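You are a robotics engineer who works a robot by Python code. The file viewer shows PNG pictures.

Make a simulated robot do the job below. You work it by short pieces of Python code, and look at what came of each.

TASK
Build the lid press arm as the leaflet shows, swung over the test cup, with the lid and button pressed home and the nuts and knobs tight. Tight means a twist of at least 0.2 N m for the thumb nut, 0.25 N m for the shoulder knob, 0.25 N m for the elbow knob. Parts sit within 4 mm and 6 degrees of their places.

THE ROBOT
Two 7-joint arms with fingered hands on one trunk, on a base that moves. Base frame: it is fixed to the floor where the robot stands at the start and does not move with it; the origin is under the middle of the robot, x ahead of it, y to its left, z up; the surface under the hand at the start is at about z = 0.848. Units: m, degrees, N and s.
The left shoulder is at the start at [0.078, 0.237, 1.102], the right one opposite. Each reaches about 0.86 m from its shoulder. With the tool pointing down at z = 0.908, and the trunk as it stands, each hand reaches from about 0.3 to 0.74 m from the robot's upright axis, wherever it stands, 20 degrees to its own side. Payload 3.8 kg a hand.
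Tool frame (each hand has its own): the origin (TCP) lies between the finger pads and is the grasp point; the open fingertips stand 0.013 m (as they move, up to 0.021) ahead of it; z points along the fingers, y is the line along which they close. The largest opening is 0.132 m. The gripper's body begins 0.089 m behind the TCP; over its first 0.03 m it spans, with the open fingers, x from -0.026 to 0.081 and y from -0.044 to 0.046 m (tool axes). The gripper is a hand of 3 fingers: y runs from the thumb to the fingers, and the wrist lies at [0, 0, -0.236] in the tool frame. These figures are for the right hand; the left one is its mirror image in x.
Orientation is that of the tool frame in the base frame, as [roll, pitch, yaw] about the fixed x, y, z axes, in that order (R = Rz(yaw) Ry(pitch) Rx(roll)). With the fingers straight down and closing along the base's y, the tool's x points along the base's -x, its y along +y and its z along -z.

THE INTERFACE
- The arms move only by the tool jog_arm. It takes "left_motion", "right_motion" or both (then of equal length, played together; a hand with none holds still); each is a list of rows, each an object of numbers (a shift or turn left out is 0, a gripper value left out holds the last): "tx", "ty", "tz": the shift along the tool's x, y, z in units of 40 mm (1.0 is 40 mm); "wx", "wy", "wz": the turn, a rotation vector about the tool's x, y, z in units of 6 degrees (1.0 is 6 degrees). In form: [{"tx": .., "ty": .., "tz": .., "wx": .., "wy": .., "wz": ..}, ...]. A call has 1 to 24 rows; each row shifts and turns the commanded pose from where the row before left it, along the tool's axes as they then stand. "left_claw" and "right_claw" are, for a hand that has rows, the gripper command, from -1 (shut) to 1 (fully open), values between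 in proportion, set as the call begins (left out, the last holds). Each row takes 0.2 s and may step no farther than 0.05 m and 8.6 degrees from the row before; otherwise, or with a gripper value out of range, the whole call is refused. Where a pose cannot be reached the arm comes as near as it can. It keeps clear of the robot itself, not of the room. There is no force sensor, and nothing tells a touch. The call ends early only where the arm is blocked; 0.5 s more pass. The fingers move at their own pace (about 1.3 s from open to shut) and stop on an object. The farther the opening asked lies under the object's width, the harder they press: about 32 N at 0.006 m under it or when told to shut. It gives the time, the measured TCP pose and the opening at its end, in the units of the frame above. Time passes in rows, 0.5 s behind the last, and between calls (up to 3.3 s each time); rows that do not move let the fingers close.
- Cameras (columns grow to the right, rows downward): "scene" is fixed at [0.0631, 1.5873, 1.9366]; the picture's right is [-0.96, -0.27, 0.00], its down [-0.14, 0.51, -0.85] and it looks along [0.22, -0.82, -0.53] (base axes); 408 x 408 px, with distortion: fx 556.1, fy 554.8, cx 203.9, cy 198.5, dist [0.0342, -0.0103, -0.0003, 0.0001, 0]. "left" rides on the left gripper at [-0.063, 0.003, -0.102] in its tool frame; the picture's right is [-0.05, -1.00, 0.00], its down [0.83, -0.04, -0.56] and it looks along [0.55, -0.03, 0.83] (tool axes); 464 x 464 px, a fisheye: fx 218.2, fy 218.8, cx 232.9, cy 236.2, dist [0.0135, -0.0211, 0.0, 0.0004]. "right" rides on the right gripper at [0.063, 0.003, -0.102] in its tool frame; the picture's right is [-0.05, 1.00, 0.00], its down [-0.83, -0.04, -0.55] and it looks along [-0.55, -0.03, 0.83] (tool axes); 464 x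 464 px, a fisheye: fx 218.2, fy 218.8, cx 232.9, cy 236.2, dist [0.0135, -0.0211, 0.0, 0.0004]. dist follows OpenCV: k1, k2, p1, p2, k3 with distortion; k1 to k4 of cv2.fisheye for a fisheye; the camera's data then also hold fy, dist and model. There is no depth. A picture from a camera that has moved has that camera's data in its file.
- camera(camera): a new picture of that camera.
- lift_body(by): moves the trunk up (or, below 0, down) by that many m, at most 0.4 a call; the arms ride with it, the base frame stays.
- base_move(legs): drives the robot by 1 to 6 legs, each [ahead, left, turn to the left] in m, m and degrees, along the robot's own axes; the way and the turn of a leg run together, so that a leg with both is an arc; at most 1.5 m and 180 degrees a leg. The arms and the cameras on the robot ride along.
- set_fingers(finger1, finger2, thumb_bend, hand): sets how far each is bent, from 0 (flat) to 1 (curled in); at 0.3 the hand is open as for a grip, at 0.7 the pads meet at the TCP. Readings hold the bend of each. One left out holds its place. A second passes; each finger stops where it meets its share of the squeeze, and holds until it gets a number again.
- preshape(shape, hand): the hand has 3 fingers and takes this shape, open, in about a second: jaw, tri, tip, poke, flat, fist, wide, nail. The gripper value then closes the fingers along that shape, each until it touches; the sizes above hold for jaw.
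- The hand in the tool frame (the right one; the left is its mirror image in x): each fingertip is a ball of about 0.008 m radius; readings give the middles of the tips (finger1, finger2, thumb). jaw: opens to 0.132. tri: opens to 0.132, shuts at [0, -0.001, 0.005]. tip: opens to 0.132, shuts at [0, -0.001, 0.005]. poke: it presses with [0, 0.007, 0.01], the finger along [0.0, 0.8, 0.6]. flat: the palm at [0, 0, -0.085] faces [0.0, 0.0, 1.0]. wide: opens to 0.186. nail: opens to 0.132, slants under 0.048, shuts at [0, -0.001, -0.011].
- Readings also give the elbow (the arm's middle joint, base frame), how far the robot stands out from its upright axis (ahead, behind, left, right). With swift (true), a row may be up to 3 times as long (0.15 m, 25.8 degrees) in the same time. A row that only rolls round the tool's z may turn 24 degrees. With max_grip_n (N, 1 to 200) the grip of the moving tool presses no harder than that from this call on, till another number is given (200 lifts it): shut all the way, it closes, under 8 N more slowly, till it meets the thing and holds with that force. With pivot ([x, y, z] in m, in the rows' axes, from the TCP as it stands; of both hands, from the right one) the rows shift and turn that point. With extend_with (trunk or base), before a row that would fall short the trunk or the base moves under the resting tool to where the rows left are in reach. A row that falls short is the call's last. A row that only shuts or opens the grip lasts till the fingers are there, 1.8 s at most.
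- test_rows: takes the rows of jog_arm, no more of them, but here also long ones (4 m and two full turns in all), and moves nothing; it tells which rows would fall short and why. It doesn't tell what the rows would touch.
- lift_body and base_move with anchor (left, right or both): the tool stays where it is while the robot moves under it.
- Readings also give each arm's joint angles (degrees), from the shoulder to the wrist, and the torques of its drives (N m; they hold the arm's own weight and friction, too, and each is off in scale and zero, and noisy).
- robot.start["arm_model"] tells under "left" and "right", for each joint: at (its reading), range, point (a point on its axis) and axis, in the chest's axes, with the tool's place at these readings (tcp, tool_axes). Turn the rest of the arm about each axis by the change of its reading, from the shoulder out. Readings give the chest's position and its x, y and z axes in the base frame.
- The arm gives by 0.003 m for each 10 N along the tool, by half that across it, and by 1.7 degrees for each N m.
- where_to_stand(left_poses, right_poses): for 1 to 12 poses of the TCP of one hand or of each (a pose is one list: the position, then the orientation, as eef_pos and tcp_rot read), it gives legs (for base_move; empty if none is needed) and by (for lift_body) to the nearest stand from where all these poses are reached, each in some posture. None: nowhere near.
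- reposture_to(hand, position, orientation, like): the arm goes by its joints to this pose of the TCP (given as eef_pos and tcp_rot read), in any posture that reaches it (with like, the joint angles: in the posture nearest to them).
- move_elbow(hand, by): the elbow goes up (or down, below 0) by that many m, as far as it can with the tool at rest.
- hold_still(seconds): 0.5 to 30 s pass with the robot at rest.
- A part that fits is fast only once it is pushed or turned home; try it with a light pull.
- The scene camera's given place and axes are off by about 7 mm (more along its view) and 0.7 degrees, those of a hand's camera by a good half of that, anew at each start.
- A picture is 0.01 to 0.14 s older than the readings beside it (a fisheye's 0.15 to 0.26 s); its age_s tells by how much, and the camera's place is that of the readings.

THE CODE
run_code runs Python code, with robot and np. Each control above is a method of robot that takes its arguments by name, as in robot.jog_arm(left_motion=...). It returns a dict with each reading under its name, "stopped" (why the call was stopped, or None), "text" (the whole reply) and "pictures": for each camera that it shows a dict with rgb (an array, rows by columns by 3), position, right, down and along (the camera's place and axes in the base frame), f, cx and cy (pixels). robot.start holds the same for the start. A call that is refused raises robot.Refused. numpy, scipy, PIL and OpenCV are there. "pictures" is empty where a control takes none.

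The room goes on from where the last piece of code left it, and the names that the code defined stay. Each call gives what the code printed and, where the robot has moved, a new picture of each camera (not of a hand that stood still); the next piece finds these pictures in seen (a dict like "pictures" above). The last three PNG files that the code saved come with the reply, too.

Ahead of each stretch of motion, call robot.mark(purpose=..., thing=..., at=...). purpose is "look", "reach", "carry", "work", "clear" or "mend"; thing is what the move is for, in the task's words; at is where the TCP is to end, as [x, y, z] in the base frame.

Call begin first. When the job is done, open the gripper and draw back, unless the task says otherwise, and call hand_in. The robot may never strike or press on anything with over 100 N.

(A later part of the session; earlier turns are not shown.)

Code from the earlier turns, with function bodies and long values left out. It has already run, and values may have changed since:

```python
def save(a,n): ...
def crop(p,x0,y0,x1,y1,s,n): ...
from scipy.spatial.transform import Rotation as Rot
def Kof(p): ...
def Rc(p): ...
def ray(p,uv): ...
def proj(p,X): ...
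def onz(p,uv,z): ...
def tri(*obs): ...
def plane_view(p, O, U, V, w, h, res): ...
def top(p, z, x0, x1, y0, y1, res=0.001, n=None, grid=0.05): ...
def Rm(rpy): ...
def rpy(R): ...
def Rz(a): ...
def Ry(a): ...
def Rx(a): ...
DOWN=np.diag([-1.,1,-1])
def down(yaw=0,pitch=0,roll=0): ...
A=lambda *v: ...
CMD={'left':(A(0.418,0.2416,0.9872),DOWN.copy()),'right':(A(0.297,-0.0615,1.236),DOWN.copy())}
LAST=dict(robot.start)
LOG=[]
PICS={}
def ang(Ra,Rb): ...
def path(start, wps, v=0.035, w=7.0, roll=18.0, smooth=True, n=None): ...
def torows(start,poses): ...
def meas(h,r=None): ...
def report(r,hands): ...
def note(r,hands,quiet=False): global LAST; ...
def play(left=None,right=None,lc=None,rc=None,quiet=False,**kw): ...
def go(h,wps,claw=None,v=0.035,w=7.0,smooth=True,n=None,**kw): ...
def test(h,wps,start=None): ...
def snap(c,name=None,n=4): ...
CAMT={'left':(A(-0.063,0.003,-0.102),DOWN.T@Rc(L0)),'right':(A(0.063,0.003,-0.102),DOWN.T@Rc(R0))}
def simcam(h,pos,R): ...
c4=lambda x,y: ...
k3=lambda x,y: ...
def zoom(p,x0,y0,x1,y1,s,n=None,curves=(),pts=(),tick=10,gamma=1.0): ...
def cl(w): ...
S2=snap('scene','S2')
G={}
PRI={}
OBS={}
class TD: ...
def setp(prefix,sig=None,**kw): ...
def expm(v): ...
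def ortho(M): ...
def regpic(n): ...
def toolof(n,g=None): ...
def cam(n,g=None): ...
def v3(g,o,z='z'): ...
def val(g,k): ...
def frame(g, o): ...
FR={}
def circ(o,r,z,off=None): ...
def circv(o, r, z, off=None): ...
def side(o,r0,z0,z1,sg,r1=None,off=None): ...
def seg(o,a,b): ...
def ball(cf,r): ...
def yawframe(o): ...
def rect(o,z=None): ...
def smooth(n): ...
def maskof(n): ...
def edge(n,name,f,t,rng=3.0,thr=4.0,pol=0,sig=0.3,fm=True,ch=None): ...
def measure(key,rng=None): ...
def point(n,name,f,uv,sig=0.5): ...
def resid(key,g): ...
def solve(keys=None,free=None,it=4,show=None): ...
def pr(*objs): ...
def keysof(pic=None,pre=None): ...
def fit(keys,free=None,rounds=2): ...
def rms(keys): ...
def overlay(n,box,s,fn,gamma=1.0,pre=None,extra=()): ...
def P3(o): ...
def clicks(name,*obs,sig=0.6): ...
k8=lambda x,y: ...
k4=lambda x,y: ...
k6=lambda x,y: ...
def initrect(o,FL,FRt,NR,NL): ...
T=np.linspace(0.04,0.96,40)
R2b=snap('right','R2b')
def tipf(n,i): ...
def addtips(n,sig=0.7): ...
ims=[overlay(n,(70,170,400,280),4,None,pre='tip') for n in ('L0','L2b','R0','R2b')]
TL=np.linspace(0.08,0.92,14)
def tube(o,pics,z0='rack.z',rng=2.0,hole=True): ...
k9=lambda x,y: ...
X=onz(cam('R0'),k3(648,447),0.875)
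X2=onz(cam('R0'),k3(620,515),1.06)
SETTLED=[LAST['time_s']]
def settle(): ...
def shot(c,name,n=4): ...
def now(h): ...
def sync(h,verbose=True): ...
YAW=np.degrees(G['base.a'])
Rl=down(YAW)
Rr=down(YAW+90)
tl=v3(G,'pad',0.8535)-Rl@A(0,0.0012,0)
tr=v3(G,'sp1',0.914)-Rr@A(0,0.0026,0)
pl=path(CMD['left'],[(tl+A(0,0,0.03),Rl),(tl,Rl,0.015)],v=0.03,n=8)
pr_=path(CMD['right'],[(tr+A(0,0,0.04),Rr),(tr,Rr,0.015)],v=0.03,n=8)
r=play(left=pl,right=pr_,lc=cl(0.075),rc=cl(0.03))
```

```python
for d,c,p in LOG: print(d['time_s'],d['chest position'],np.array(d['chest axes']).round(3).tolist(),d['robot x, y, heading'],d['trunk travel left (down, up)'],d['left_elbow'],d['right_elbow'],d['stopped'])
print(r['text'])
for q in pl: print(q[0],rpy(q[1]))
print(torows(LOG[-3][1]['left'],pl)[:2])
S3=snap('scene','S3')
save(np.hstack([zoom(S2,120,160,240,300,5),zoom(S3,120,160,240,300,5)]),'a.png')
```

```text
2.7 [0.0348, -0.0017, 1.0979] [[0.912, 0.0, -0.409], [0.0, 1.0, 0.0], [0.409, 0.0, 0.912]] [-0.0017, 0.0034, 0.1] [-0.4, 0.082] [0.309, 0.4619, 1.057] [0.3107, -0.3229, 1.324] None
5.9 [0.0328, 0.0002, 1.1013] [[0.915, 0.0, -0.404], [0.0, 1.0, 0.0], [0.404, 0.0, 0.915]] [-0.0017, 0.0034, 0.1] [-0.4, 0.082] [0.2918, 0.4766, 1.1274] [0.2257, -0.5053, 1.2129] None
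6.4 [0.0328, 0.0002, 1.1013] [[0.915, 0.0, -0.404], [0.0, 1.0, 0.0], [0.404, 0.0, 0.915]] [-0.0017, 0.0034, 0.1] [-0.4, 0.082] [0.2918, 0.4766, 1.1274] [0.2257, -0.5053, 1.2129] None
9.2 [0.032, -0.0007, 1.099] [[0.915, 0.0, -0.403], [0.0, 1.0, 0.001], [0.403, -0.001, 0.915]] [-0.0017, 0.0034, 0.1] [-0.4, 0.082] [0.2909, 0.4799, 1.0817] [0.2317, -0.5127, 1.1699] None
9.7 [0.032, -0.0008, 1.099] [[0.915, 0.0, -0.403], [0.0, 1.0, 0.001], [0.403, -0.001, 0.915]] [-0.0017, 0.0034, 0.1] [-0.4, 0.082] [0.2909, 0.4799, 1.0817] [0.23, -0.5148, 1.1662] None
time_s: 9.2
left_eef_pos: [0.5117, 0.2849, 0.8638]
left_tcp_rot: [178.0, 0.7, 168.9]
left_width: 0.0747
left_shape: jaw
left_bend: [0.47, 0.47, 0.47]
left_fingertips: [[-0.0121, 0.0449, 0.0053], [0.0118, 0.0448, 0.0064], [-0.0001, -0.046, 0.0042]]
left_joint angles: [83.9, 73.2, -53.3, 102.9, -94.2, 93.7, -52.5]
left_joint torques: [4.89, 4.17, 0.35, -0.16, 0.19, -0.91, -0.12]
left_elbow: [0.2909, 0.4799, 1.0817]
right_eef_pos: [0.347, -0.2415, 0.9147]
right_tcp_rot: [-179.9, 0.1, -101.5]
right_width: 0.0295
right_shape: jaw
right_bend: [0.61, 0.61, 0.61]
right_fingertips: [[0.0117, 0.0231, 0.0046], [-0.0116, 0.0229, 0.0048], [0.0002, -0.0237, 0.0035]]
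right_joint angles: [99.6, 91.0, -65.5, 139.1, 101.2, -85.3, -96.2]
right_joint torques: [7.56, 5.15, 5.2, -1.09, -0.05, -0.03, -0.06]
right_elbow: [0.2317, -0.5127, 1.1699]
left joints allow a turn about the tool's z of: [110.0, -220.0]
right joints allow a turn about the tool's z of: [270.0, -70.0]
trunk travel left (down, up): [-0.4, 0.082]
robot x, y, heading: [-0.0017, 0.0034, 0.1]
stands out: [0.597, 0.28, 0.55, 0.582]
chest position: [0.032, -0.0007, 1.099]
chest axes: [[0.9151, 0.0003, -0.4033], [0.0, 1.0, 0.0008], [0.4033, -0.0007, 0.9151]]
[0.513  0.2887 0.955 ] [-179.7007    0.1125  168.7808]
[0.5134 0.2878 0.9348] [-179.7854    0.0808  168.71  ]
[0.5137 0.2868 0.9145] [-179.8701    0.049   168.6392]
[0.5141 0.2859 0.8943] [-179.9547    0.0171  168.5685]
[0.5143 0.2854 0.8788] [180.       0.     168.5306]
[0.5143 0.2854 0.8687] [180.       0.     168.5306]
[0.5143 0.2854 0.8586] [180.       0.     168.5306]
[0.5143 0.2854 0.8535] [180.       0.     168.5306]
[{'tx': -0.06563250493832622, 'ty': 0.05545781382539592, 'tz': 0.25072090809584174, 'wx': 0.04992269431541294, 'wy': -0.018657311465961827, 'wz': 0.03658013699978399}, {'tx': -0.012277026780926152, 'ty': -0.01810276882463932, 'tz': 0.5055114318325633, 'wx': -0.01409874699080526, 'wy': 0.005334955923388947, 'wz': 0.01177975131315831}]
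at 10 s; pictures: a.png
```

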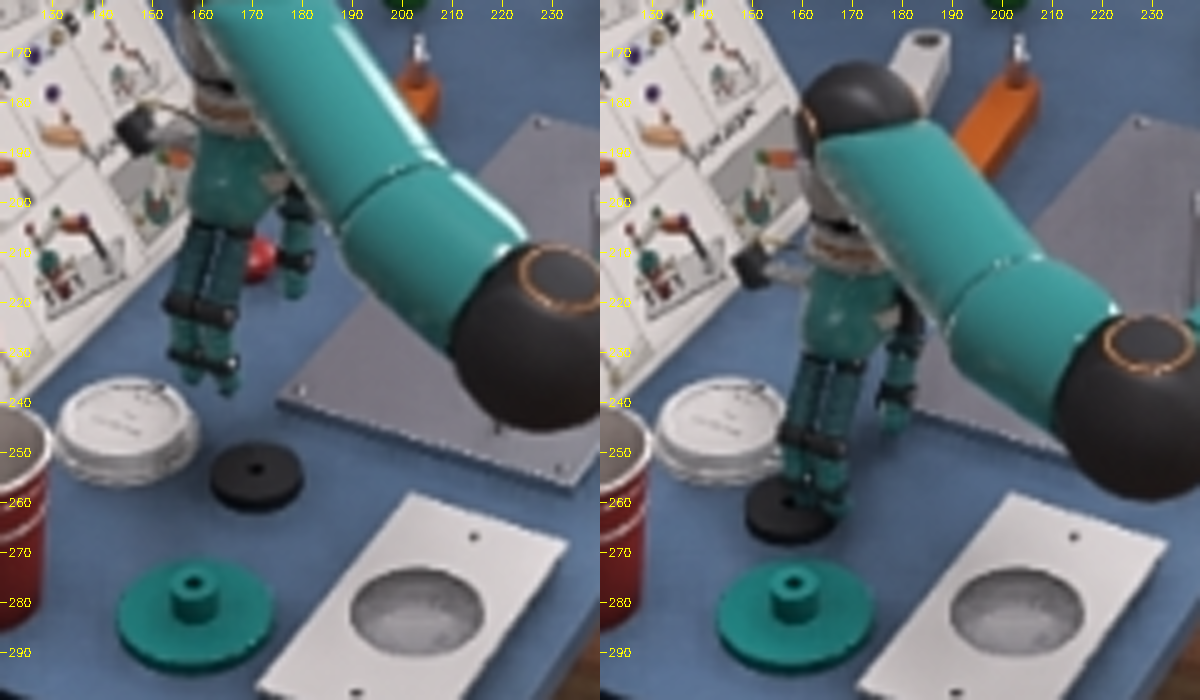

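```python
PSIG=[0.001,0.0015]
for n in ('L0','R0','L2b','R2b','L3','R3'):
    for a in 'xyz': PRI['p'+n+'.t'+a]=(0,PSIG[0]); PRI['p'+n+'.r'+a]=(0,PSIG[1])
for k in keysof('L3'): del OBS[k]
def addrect(n,o,which=('far','right','near','left'),t=None,rng=4):
    for e in which: edge(n,o+'_'+e,rect(o)[e],T if t is None else t,rng=rng,thr=8)
addrect('L3','base',('far','left')); addrect('L3','hold',('far','right','near'))
addrect('R3','rack',('far','near','left')); addrect('R3','base',('right','far'))
tube('sp1',['R3'],rng=4); edge('R3','sp2_t',circ('sp2','sp2.r','sp2.z'),np.arange(0,360,15.),rng=4,fm=False); edge('R3','sp2_h',circ('sp2','sp2.ri','sp2.z'),np.arange(0,360,20.),rng=4,fm=False)
edge('R3','sleeve_b',circv('sleeve','sleeve.r','rack.z'),np.arange(-70,71,10.),rng=4,fm=False)
addtips('R3',2.0); addtips('L3',2.0)
fit(keysof(['L3','R3']),free=['pL3','pR3','sp'],rounds=2)
x=onz(cam('L3'),(156.5,181),0.8488); setp('pad2',x=x[0],y=x[1],ri=0.0048)
edge('L3','pad2_h',circ('pad2','pad2.ri','pad.z'),np.arange(0,360,15.),fm=True,thr=2)
edge('L3','pad2_o',circv('pad2','pad.r','pad.z'),np.arange(100,261,8.)); edge('L3','pad2_b',circv('pad2','pad.r','pad.z0'),np.arange(-60,61,8.))
for k in OBS:
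    if 't' in OBS[k] and k[0] in('L3','R3') and not k[1].startswith('tip'): OBS[k]['rng']=2
fit(keysof(),rounds=2)
pr('mleft','mright','base','rack','pad','pad2','sp1','sp2','stL','stR','pL0','pL2b','pL3','pR0','pR2b','pR3'); rms(keysof(['L3','R3']))
for n in ('L0','L2b','L3','R0','R2b','R3'):
    o,Tt=toolof(n); c=PICS[n]['cmd']; print(n,'true-cmd',np.round((o-c[0])*1e3,1),np.round(np.degrees(Rot.from_matrix(Tt@c[1].T).as_rotvec()),2),'true-read',np.round((o-PICS[n]['tcp'][0])*1e3,1))
o,Tt=toolof('R3'); print('sp1 in tool',Tt.T@(v3(G,'sp1')-o))
overlay('L3',(40,110,464,380),3,'a.png',gamma=0.7); overlay('R3',(140,0,380,330),4,'b.png',gamma=0.7)
```

```text
mleft tx=-2.4(0.4) ty=-0.2(0.4) tz=-3.1(0.6) rx=-6.5(1.4) ry=-6.2(1.3) rz=1.5(1.4)
mright tx=-4.8(0.4) ty=4.3(0.3) tz=1.5(0.7) rx=-3.7(1.2) ry=2.2(1.2) rz=5.9(1.5)
base x=383.3(0.5) y=33.5(0.5) z=849.9(0.7) a=-198.6(1.5) hx=104.7(0.2) hy=200.4(0.3)
rack x=292.4(0.7) y=-315.5(0.8) z=846.9(0.7) a=-198.3(1.6) hx=69.8(0.2) hy=124.7(0.3)
pad x=514.3(0.6) y=286.6(0.6) z=849.7(0.7) r=29.2(0.1) ri=5.0(0.0) z0=838.7(0.8)
pad2 x=543.2(0.6) y=328.3(0.7) ri=5.3(0.1)
sp1 x=343.8(0.6) y=-239.1(0.6) z=922.1(0.7) r=7.7(0.0) ri=3.3(0.0)
sp2 x=332.9(0.7) y=-292.9(0.7) z=923.4(1.0) r=7.7(0.1) ri=3.3(0.0)
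stL x=378.2(0.6) y=209.7(0.6) z=946.0(20.0) r=2.8(0.0)
stR x=347.8(0.9) y=60.0(1.0) z=943.9(20.0) r=2.8(0.1)
pL0 tx=0.1(0.5) ty=0.9(0.5) tz=0.8(0.5) rx=-0.8(1.0) ry=-0.1(1.2) rz=-0.9(1.0)
pL2b tx=-0.7(0.6) ty=0.2(0.5) tz=0.1(0.5) rx=0.5(1.0) ry=0.9(1.2) rz=-0.8(1.0)
pL3 tx=0.2(0.6) ty=-0.2(0.6) tz=-1.3(0.5) rx=0.7(1.2) ry=-0.8(1.1) rz=1.6(1.0)
pR0 tx=1.1(0.6) ty=-0.3(0.6) tz=0.7(0.6) rx=-0.7(1.1) ry=-0.3(1.2) rz=-0.6(0.9)
pR2b tx=0.2(0.6) ty=-0.2(0.6) tz=-0.3(0.6) rx=-0.7(1.1) ry=-0.1(1.0) rz=1.2(0.9)
pR3 tx=-0.7(0.6) ty=-0.3(0.6) tz=-1.5(0.5) rx=0.7(1.1) ry=1.0(1.0) rz=-0.6(1.0)
R3/sp1_s1 14 0.16; R3/sp1_s-1 14 0.14; R3/sp1_t 11 0.11; R3/sp1_b 9 0.11; R3/sp1_h 18 0.16; L3/base_far 14 0.24; L3/base_left 32 0.25; L3/hold_far 22 0.17; L3/hold_right 40 0.17; L3/hold_near 22 0.22; R3/rack_far 27 0.08; R3/rack_near 27 0.10; R3/rack_left 7 0.29; R3/base_right 20 0.29; R3/base_far 13 0.13; R3/sp2_t 24 0.13; R3/sp2_h 18 0.11; R3/sleeve_b 15 0.20; R3/tip0 19 0.85; R3/tip1 17 0.93; R3/tip2 15 1.49; L3/tip0 18 0.46; L3/tip1 18 1.47; L3/tip2 10 0.34; L3/pad2_h 17 0.32; L3/pad2_o 12 0.19; L3/pad2_b 9 0.24
L0 true-cmd [0.8 1.3 0.4] [-0.04 -0.01 -0.05] true-read [2.1 1.6 0.5]
L2b true-cmd [2.1 2.3 0.2] [-0.33 -0.01 -0.23] true-read [0.4 0.6 0.3]
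L3 true-cmd [-1.3 -0.1  9.8] [ 1.71 -1.14  0.43] true-read [ 1.4  0.6 -0.9]
R0 true-cmd [0.9 0.6 0.3] [-0.04 -0.02 -0.04] true-read [0.9 0.4 0.1]
R2b true-cmd [-0.   0.7 -0.7] [-0.04  0.06  0.03] true-read [-0.6  1.3 -0.1]
R3 true-cmd [ 0.8 -1.2 -0.3] [ 0.19 -0.32 -0.02] true-read [-0.2  1.  -0.8]
sp1 in tool [-0.0012  0.0031 -0.0085]
at 10 s; pictures: a.png, b.png
```

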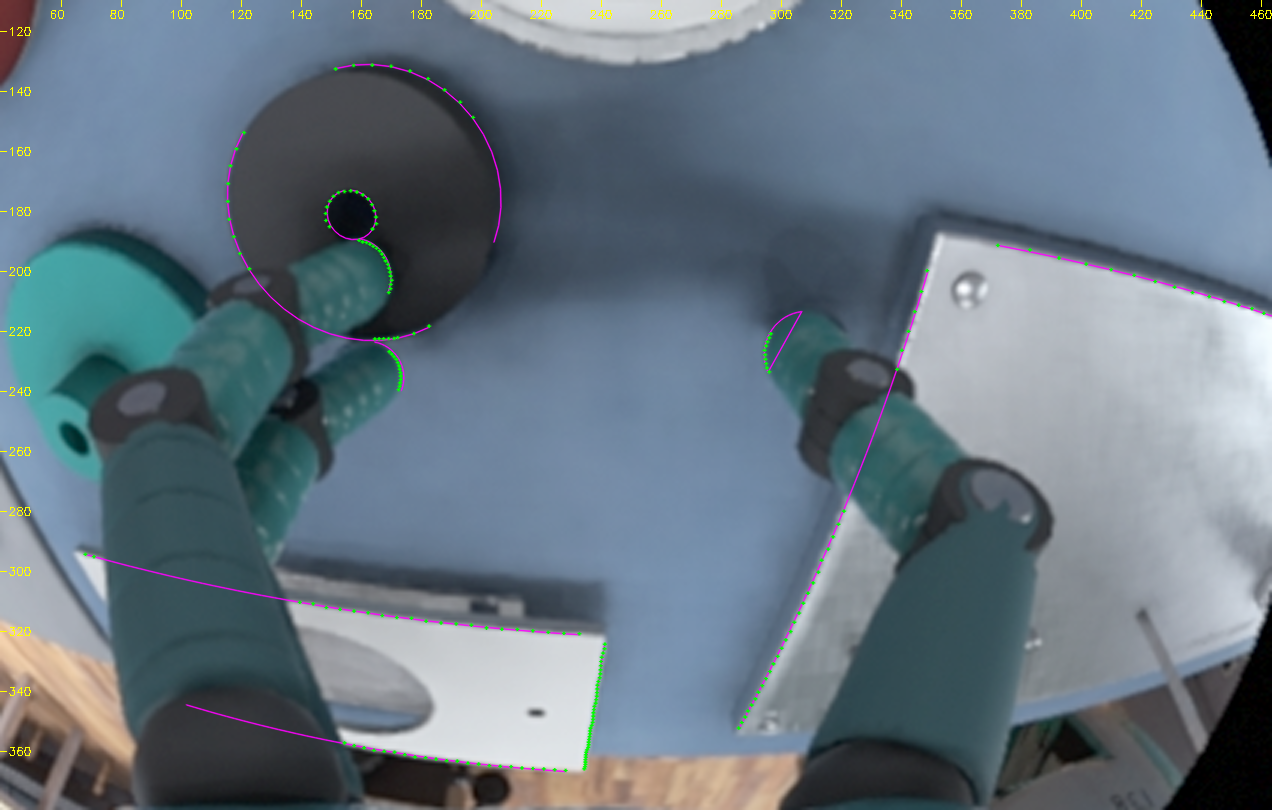

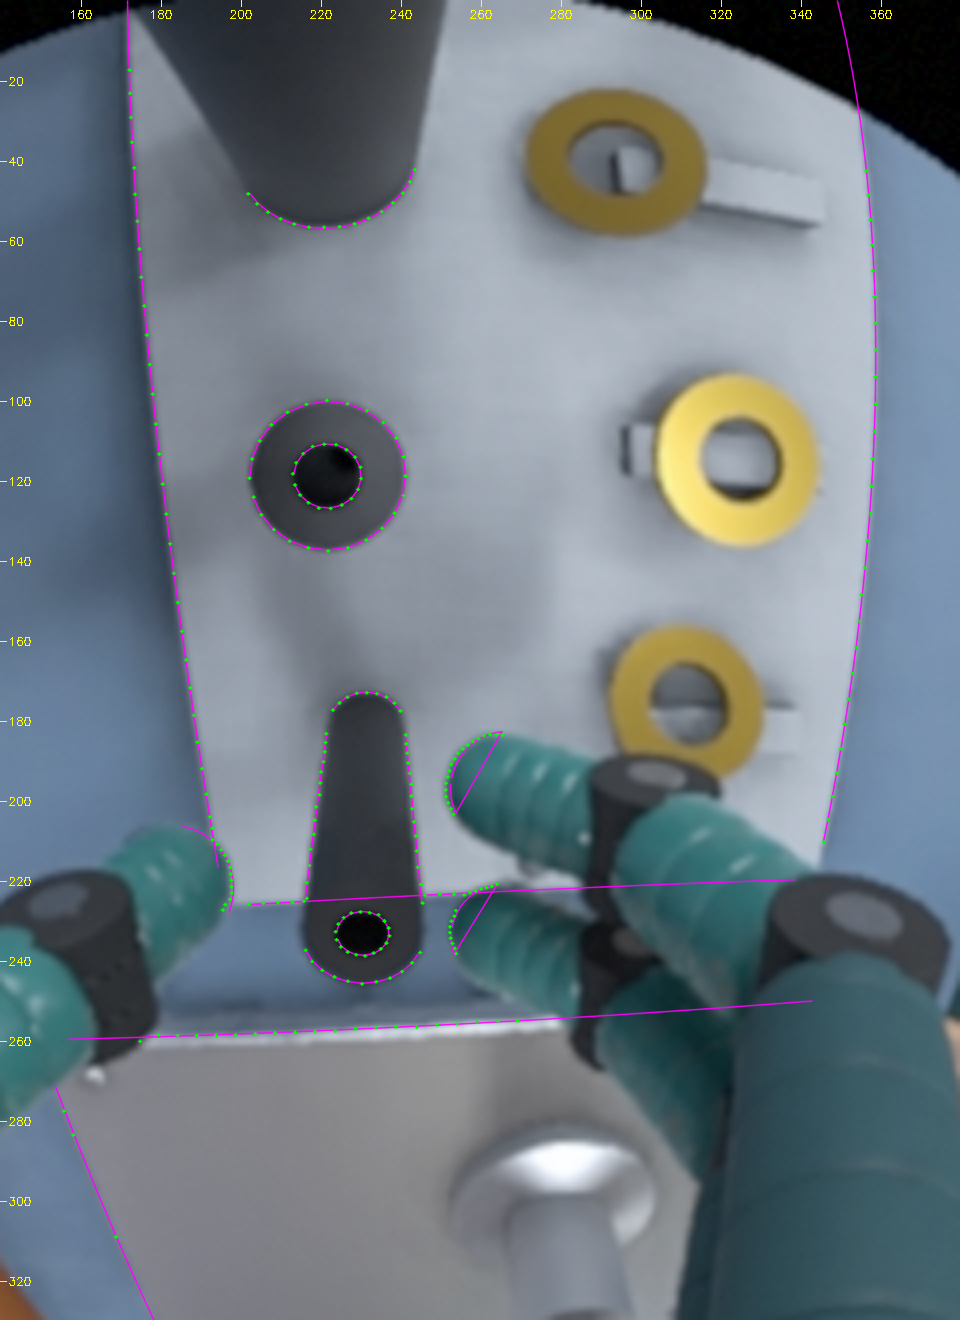

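```python
def fsync(n,verbose=True):
    h=PICS[n]['cam']; p,R=toolof(n)
    if verbose: print('sync',n,'true-cmd',np.round((p-CMD[h][0])*1000,2),np.round(np.degrees(Rot.from_matrix(R@CMD[h][1].T).as_rotvec()),2))
    CMD[h]=(p,R)
fsync('R3')
Rl=down(-55); tl=v3(G,'pad2',0.882)-Rl@A(0,0.0012,0)
tr=v3(G,'sp1',0.9135)-Rr@A(0,0.0026,0)
robot.mark(purpose='mend',thing='black pad',at=tl.tolist())
p0,R0_=CMD['left']
pl=path(CMD['left'],[(p0+A(0,0,0.03),R0_,0.02),(tl,Rl)],v=0.02,w=8)
r=play(left=pl,right=[(tr,Rr)],lc=cl(0.08),rc=-1,max_grip_n=8)
shot('left','L4'); shot('right','R4')
print(LAST['right_fingertips'],LAST['right_width'])
addrect('L4','base',('far','left')); addrect('L4','hold',('far','right'))
edge('L4','pad2_h',circ('pad2','pad2.ri','pad.z'),np.arange(0,360,15.),rng=4,thr=2)
edge('L4','pad2_o',circv('pad2','pad.r','pad.z'),np.arange(100,261,8.),rng=4); edge('L4','pad2_b',circv('pad2','pad.r','pad.z0'),np.arange(-60,61,8.),rng=4)
fit(keysof('L4'),free=['pL4','pad2'],rounds=3); rms(keysof('L4')); pr('pL4','pad2')
overlay('L4',(40,60,464,380),3,'a.png',gamma=0.7); overlay('R4',(170,140,300,280),8,'b.png',gamma=0.7)
```

```text
sync R3 true-cmd [ 0.81 -1.16 -0.32] [ 0.19 -0.32 -0.02]
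left t=12.4 pos [0.5397 0.3266 0.8843] err mm [-2.5 -1.   2.3] rot err [ 0.3 -0.   0.5] w 0.081 q [85.7, 74.8, -53.1, 92.9, -91.3, 94.5, -106.8] tau [13.81, 7.81, 6.07, 0.38, 0.0, -0.12, 0.03]
right t=12.4 pos [ 0.3478 -0.2407  0.9138] err mm [ 1.5 -1.1  0.3] rot err [ 0.   0.2 -0. ] w 0.0042 q [99.4, 90.5, -65.7, 139.2, 101.1, -85.4, -95.8] tau [7.57, 5.21, 5.02, -0.88, 0.16, -0.11, -0.03]
[[0.0111, 0.012, 0.0055], [-0.0121, 0.0088, 0.005], [0.0003, -0.0112, 0.0043]] 0.0042
L4/base_far 3 0.14; L4/base_left 40 0.36; L4/hold_far 32 0.20; L4/hold_right 3 2.66; L4/pad2_h 24 0.19; L4/pad2_o 21 0.14; L4/pad2_b 16 0.26
pL4 tx=1.0(0.2) ty=1.3(0.2) tz=1.6(0.2) rx=0.2(1.2) ry=1.8(1.3) rz=-0.7(1.0)
pad2 x=544.1(0.2) y=332.3(0.2) ri=5.3(0.1)
at 13 s; pictures: scene, right, left, a.png, b.png
```

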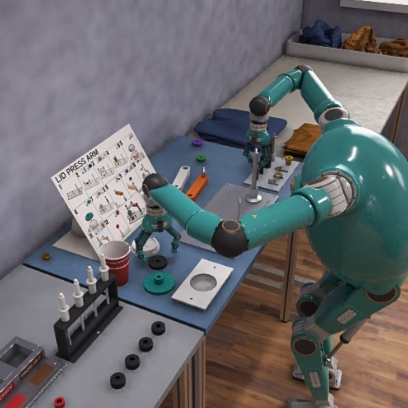

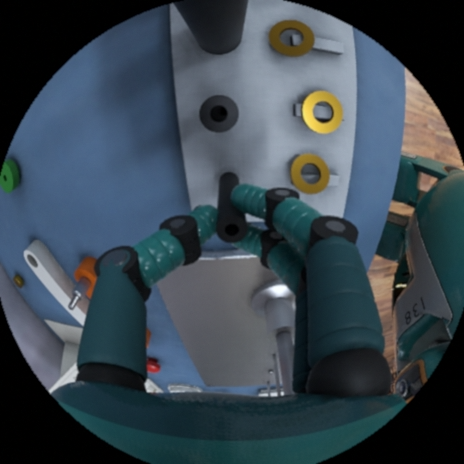

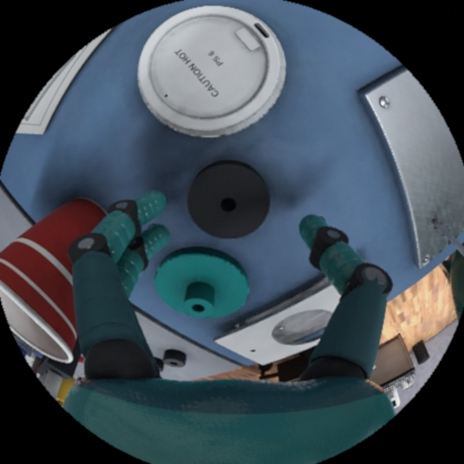

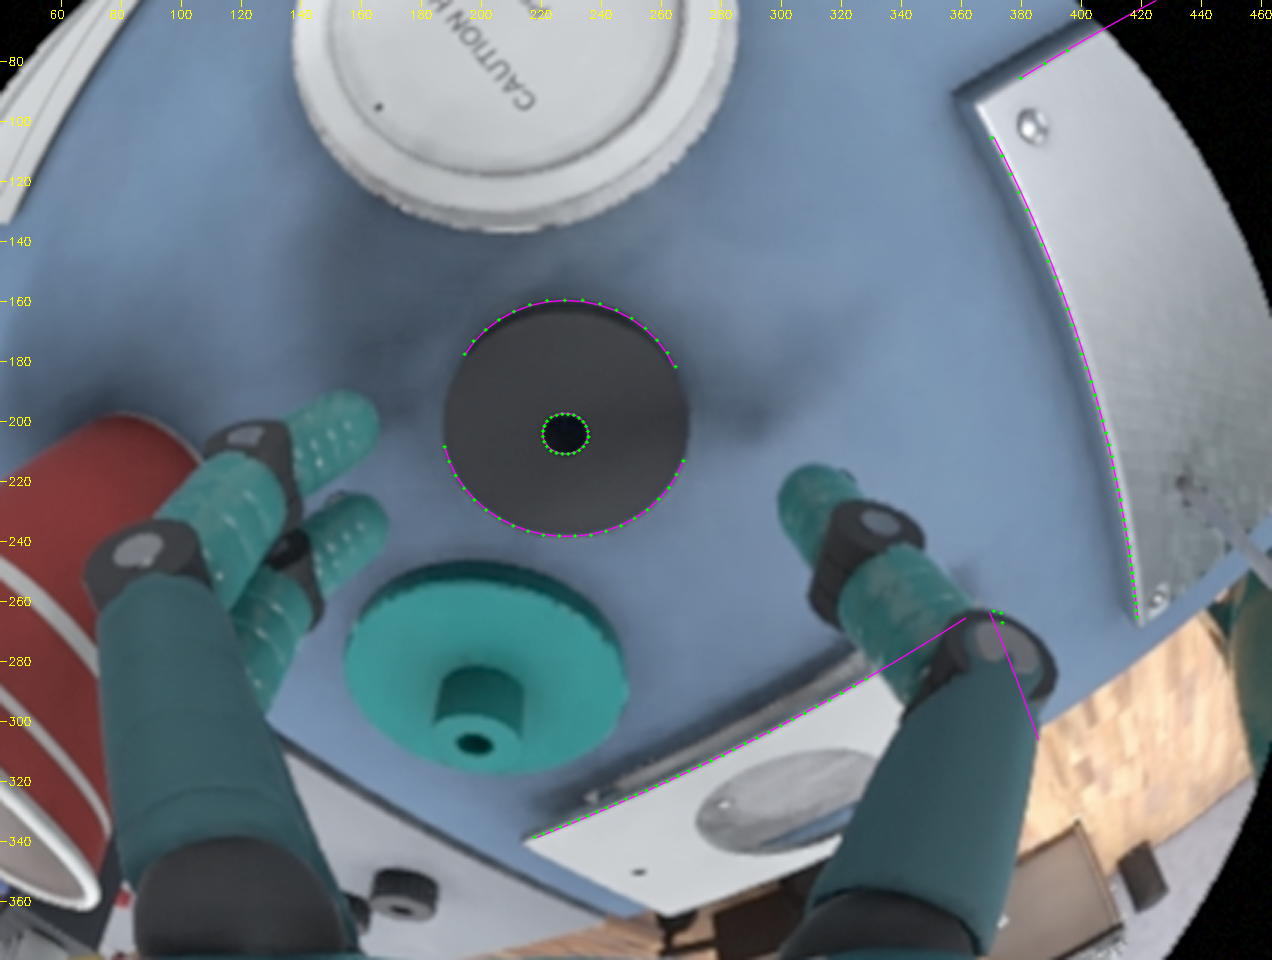

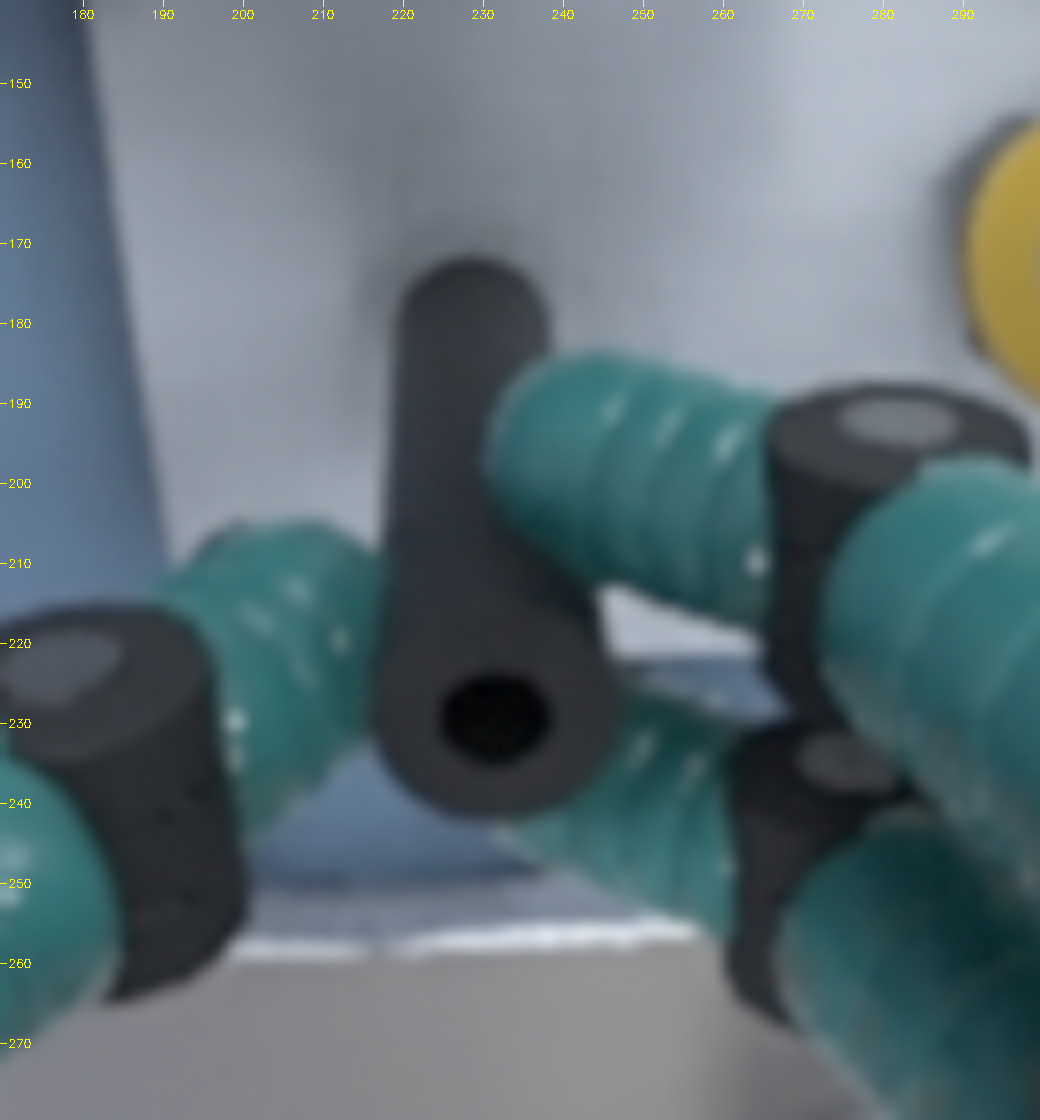

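```python
del OBS[('L4','hold_right')]
def heldframe(n,o):
    def f(g):
        p,Tt=toolof(n,g); return p+Tt@A(g[o+'.x'],g[o+'.y'],g[o+'.z']),Tt@expm([g[o+'.rx'],g[o+'.ry'],0])@expm([0,0,g[o+'.rz']] if o+'.rz' in G else [0,0,0])@DOWN
    FR[o+'@'+n]=f; return o+'@'+n
def inhand(o): return A(G[o+'.x'],G[o+'.y'],G[o+'.z']),expm([G[o+'.rx'],G[o+'.ry'],0])@expm([0,0,G.get(o+'.rz',0)])@DOWN
def heldtube(n,o,r,ri,L,rng=3,ts=np.linspace(0.1,0.95,20),top=True):
    q=heldframe(n,o); nL=lambda g:-val(g,L)
    for sg in (1,-1): edge(n,o+'_s%d'%sg,side(q,r,0,nL,sg),ts,rng=rng,fm=False,sig=0.25)
    edge(n,o+'_b',circv(q,r,nL),np.arange(-66,67,11.),rng=rng,fm=False,sig=0.25)
    if top:
        edge(n,o+'_t',circv(q,r,0),np.arange(110,251,10.),rng=rng,fm=False,sig=0.25)
        edge(n,o+'_h',circ(q,ri,0),np.arange(0,360,15.),rng=rng,fm=False,thr=2,sig=0.25)
    return q
addrect('R4','rack',('far','near')); addrect('R4','base',('right','far'))
edge('R4','sp2_t',circ('sp2','sp2.r','sp2.z'),np.arange(0,360,15.),rng=5,fm=False); edge('R4','sp2_h',circ('sp2','sp2.ri','sp2.z'),np.arange(0,360,20.),rng=4,fm=False)
edge('R4','sleeve_b',circv('sleeve','sleeve.r','rack.z'),np.arange(-70,71,10.),rng=4,fm=False)
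fit(keysof('R4'),free=['pR4'],rounds=3)
o,Tt=toolof('R4'); x=Tt.T@(v3(G,'sp1')-o); print(x,'true-cmd',o-CMD['right'][0])
LSP=lambda g:g['sp1.z']-g['rack.z']
setp('hs1',x=x[0],y=x[1],z=(x[2],0.0005),rx=(0,0.05),ry=(0,0.05))
heldtube('R4','hs1','sp1.r','sp1.ri',LSP,ts=np.linspace(0.6,0.95,10))
fit(keysof('R4'),free=['pR4','hs1'],rounds=3); rms(keysof('R4')); pr('pR4','hs1')
overlay('R4',(170,140,300,280),8,'b.png',gamma=0.7)
o,Tt=toolof('L4'); print('left true-cmd',o-CMD['left'][0],np.degrees(Rot.from_matrix(Tt@CMD['left'][1].T).as_rotvec()))
```

```text
[ 0.001   0.0021 -0.009 ] true-cmd [-0.0003  0.0011 -0.0004]
R4/rack_far 28 0.11; R4/rack_near 27 0.11; R4/base_right 10 0.84; R4/base_far 11 0.11; R4/sp2_t 24 0.11; R4/sp2_h 18 0.15; R4/sleeve_b 15 0.18; R4/hs1_s1 10 0.14; R4/hs1_s-1 4 0.21; R4/hs1_b 13 0.07; R4/hs1_t 15 0.44; R4/hs1_h 24 0.23
pR4 tx=-1.0(0.0) ty=-1.8(0.0) tz=-1.7(0.1) rx=-2.6(0.6) ry=0.4(0.5) rz=0.1(0.5)
hs1 x=1.6(0.2) y=4.0(0.0) z=-9.7(0.3) rx=31.8(1.2) ry=-15.9(2.3)
left true-cmd [-0.0002  0.0012  0.0011] [0.1835 0.1647 0.1554]
at 13 s; pictures: b.png
```

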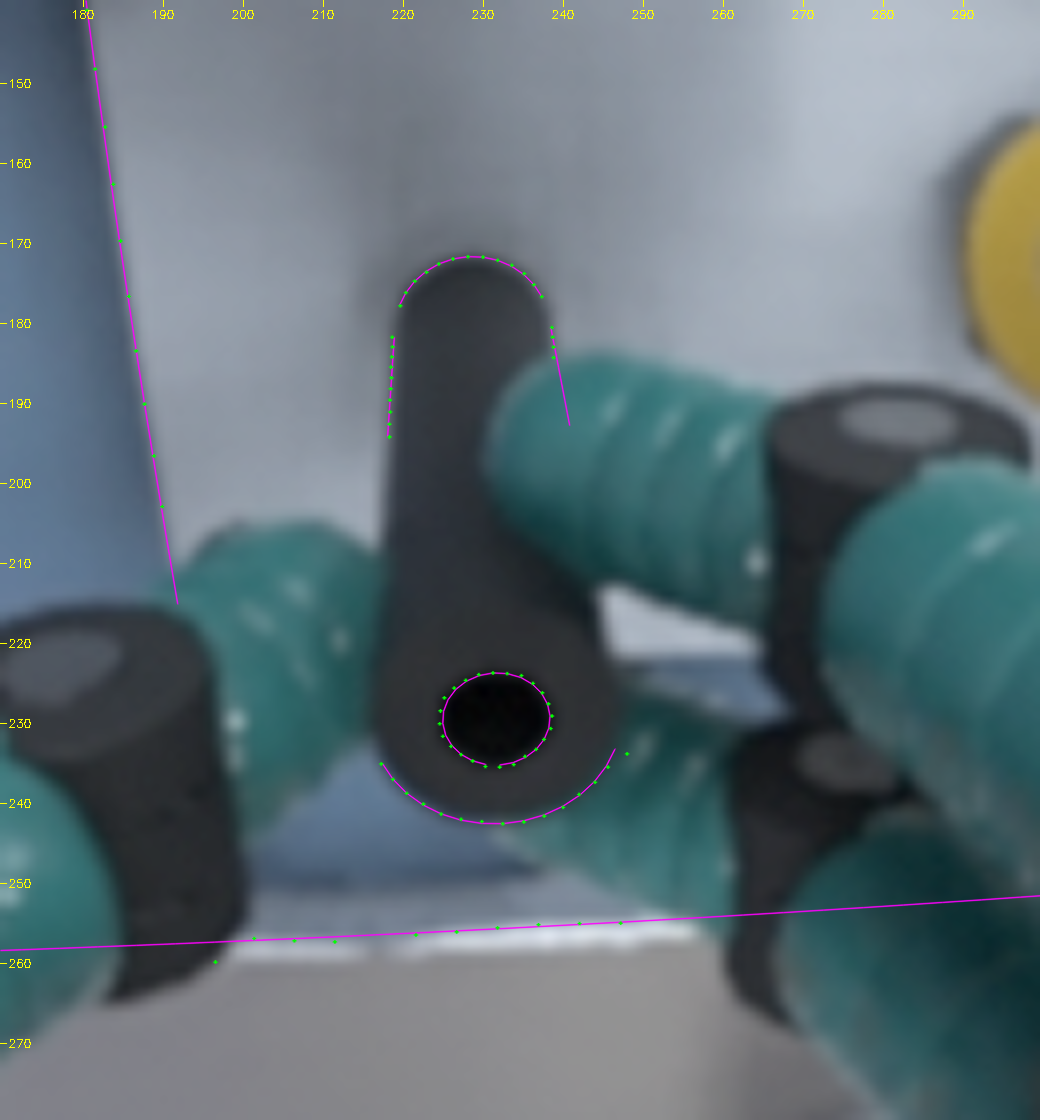

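```python
fsync('L4')
tl=v3(G,'pad2',0.853)-Rl@A(0,0.0012,0)
robot.mark(purpose='reach',thing='black pad',at=tl.tolist())
go('left',[(tl,Rl)],v=0.012,claw=cl(0.072))
r=play(left=[CMD['left']],lc=-1,max_grip_n=10)
print(r['left_fingertips'])
PIN=(v3(G,'stL')+v3(G,'stR'))/2; EX=Rz(np.degrees(G['base.a']))@A(1,0,0); EY=Rz(np.degrees(G['base.a']))@A(0,1,0); UP=A(0,0,1)
atz=lambda p,z:A(p[0],p[1],z)
if 0.05<r['left_width']<0.064:
    t2=atz(PIN,0.885)-Rl@A(0,0.0012,0)
    robot.mark(purpose='carry',thing='black pad',at=t2.tolist())
    wps=[(tl+A(0,0,0.03),Rl,0.015),(atz(PIN+0.125*EX+0.04*EY,0.895),Rl),(atz(PIN+0.085*EX,0.893),Rl,0.03),(t2,Rl,0.025)]
    test('left',wps)
    go('left',wps)
    shot('left','L5'); zoom(PICS['L5'],0,0,464,400,3,'a.png',tick=20,gamma=0.8)
```

```text
sync L4 true-cmd [-0.24  1.19  1.07] [0.18 0.16 0.16]
left t=14.2 pos [0.5404 0.3287 0.8534] err mm [-2.7 -2.9  0.4] rot err [ 0.5 -0.3 -0.1] w 0.0728 q [82.9, 74.0, -54.0, 92.7, -93.4, 91.2, -107.6] tau [11.5, 6.96, 4.75, 1.3, 0.12, -0.09, 0.06]
left t=14.9 pos [0.5402 0.3286 0.8536] err mm [-2.9 -3.   0.6] rot err [ 0.3 -0.3 -0.1] w 0.0608 q [82.9, 74.0, -54.0, 92.6, -93.3, 91.2, -107.7] tau [12.75, 6.66, 4.84, 0.22, 0.12, -0.02, -0.02]
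[[-0.0114, 0.0381, 0.0047], [0.0122, 0.0394, 0.0048], [0.0, -0.0389, 0.0042]]
every row is in reach
left fingertips at the last pose, as now bent (base frame): [[0.397, 0.144, 0.878], [0.384, 0.164, 0.878], [0.327, 0.109, 0.879]]
left t=18.2 pos [0.3611 0.1308 0.8828] err mm [-0.9 -3.4 -2.2] rot err [ 0.3 -0.  -0.1] w 0.05 q [90.3, 60.3, -55.2, 133.2, -90.0, 99.3, -53.2] tau [13.23, 3.98, 5.29, 0.36, 0.01, 0.0, 0.03]
at 19 s; pictures: scene, left, a.png
```

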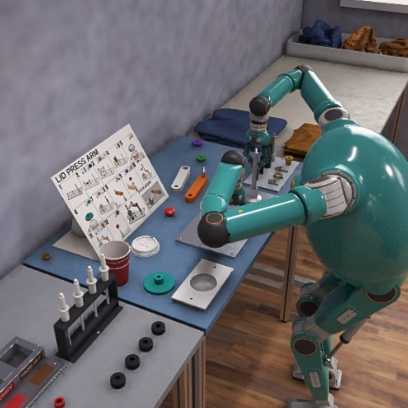

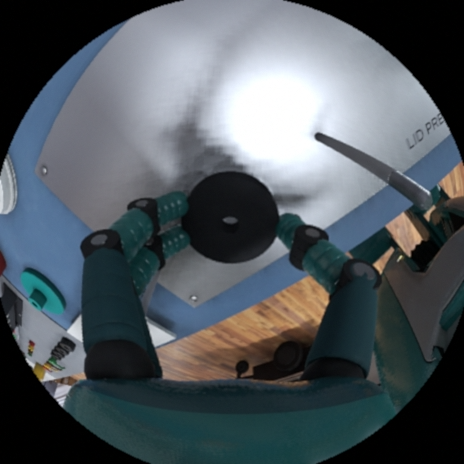

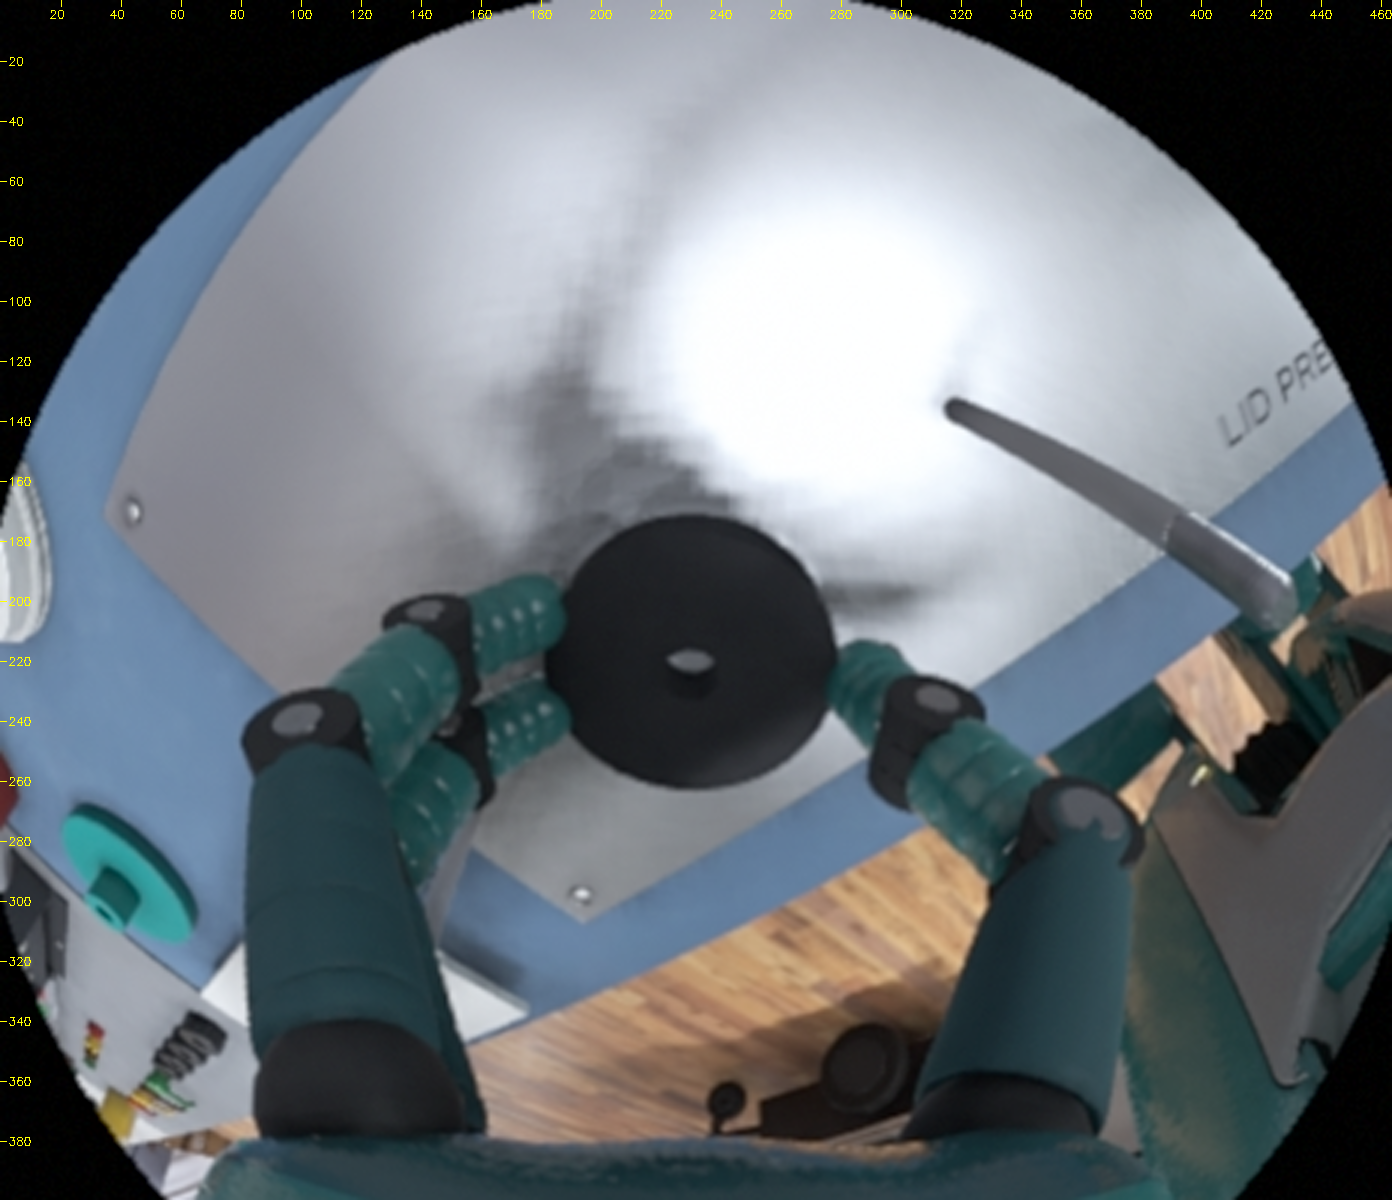

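```python
print(LAST['left_fingertips'],LAST['left_width'])
n='L5'
addrect(n,'base',('far','left','near'))
for sg in (1,-1): edge(n,'stR_s%d'%sg,side('stR','stR.r','base.z',0.943,sg),np.linspace(0.08,0.72,20),rng=5,fm=False)
point(n,'sFL',P3('sFL'),k3(133,511)); point(n,'sNL',P3('sNL'),k3(582,894))
fit(keysof(n),free=['pL5'],rounds=3)
setp('hp',x=0,y=0.0012,z=(0.001,0.004),rx=(0,0.1),ry=(0,0.1)); q=heldframe(n,'hp'); TP=lambda g:g['pad.z0']-g['pad.z']
edge(n,'hp_t',circv(q,'pad.r',0),np.arange(115,246,6.),rng=6,fm=False); edge(n,'hp_b',circv(q,'pad.r',TP),np.arange(-60,61,6.),rng=6,fm=False)
fit(keysof(n,'hp'),free=['hp'],rounds=3)
edge(n,'hp_h',circv(q,'pad2.ri',0),np.arange(-45,46,10.),rng=2.5,fm=False); edge(n,'hp_h2',circv(q,'pad2.ri',TP),np.arange(135,226,10.),rng=2.5,fm=False)
for k in keysof(n): OBS[k]['rng']=2
fit(keysof(n),free=['hp','pL5'],rounds=2); solve()
rms(keysof(n)); pr('pL5','hp','stR','stL','pin','base','mleft')
overlay(n,(20,100,464,330),3,'a.png',gamma=0.7); overlay(n,(160,160,310,280),8,'b.png',gamma=0.5)
```

```text
[[-0.0122, 0.033, 0.0048], [0.012, 0.0339, 0.0056], [-0.0004, -0.0329, 0.0048]] 0.05
L5/base_far 11 0.13; L5/base_left 13 0.24; L5/base_near 24 0.28; L5/stR_s1 20 0.10; L5/stR_s-1 20 0.15; L5/sFL 2 0.20; L5/sNL 2 0.07; L5/hp_t 21 0.19; L5/hp_b 21 0.19; L5/hp_h 10 0.17; L5/hp_h2 10 0.19
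pL5 tx=-1.1(0.5) ty=0.4(0.4) tz=1.0(0.4) rx=-0.7(1.1) ry=-1.3(1.3) rz=1.5(1.1)
hp x=0.6(0.4) y=2.0(0.3) z=4.8(0.6) rx=16.8(8.8) ry=30.9(7.0)
stR x=348.1(0.5) y=60.1(0.5) z=944.5(19.5) r=2.8(0.0)
stL x=378.6(0.5) y=209.8(0.5) z=944.3(19.9) r=2.8(0.0)
pin x=363.4(0.8) y=135.1(0.9) z=853.9(1.2)
base x=383.7(0.4) y=33.7(0.4) z=850.0(0.6) a=-198.8(1.3) hx=104.5(0.2) hy=200.2(0.3)
mleft tx=-2.8(0.3) ty=-0.3(0.3) tz=-2.8(0.5) rx=-9.5(1.0) ry=-6.3(1.2) rz=0.9(1.2)
at 19 s; pictures: a.png, b.png
```

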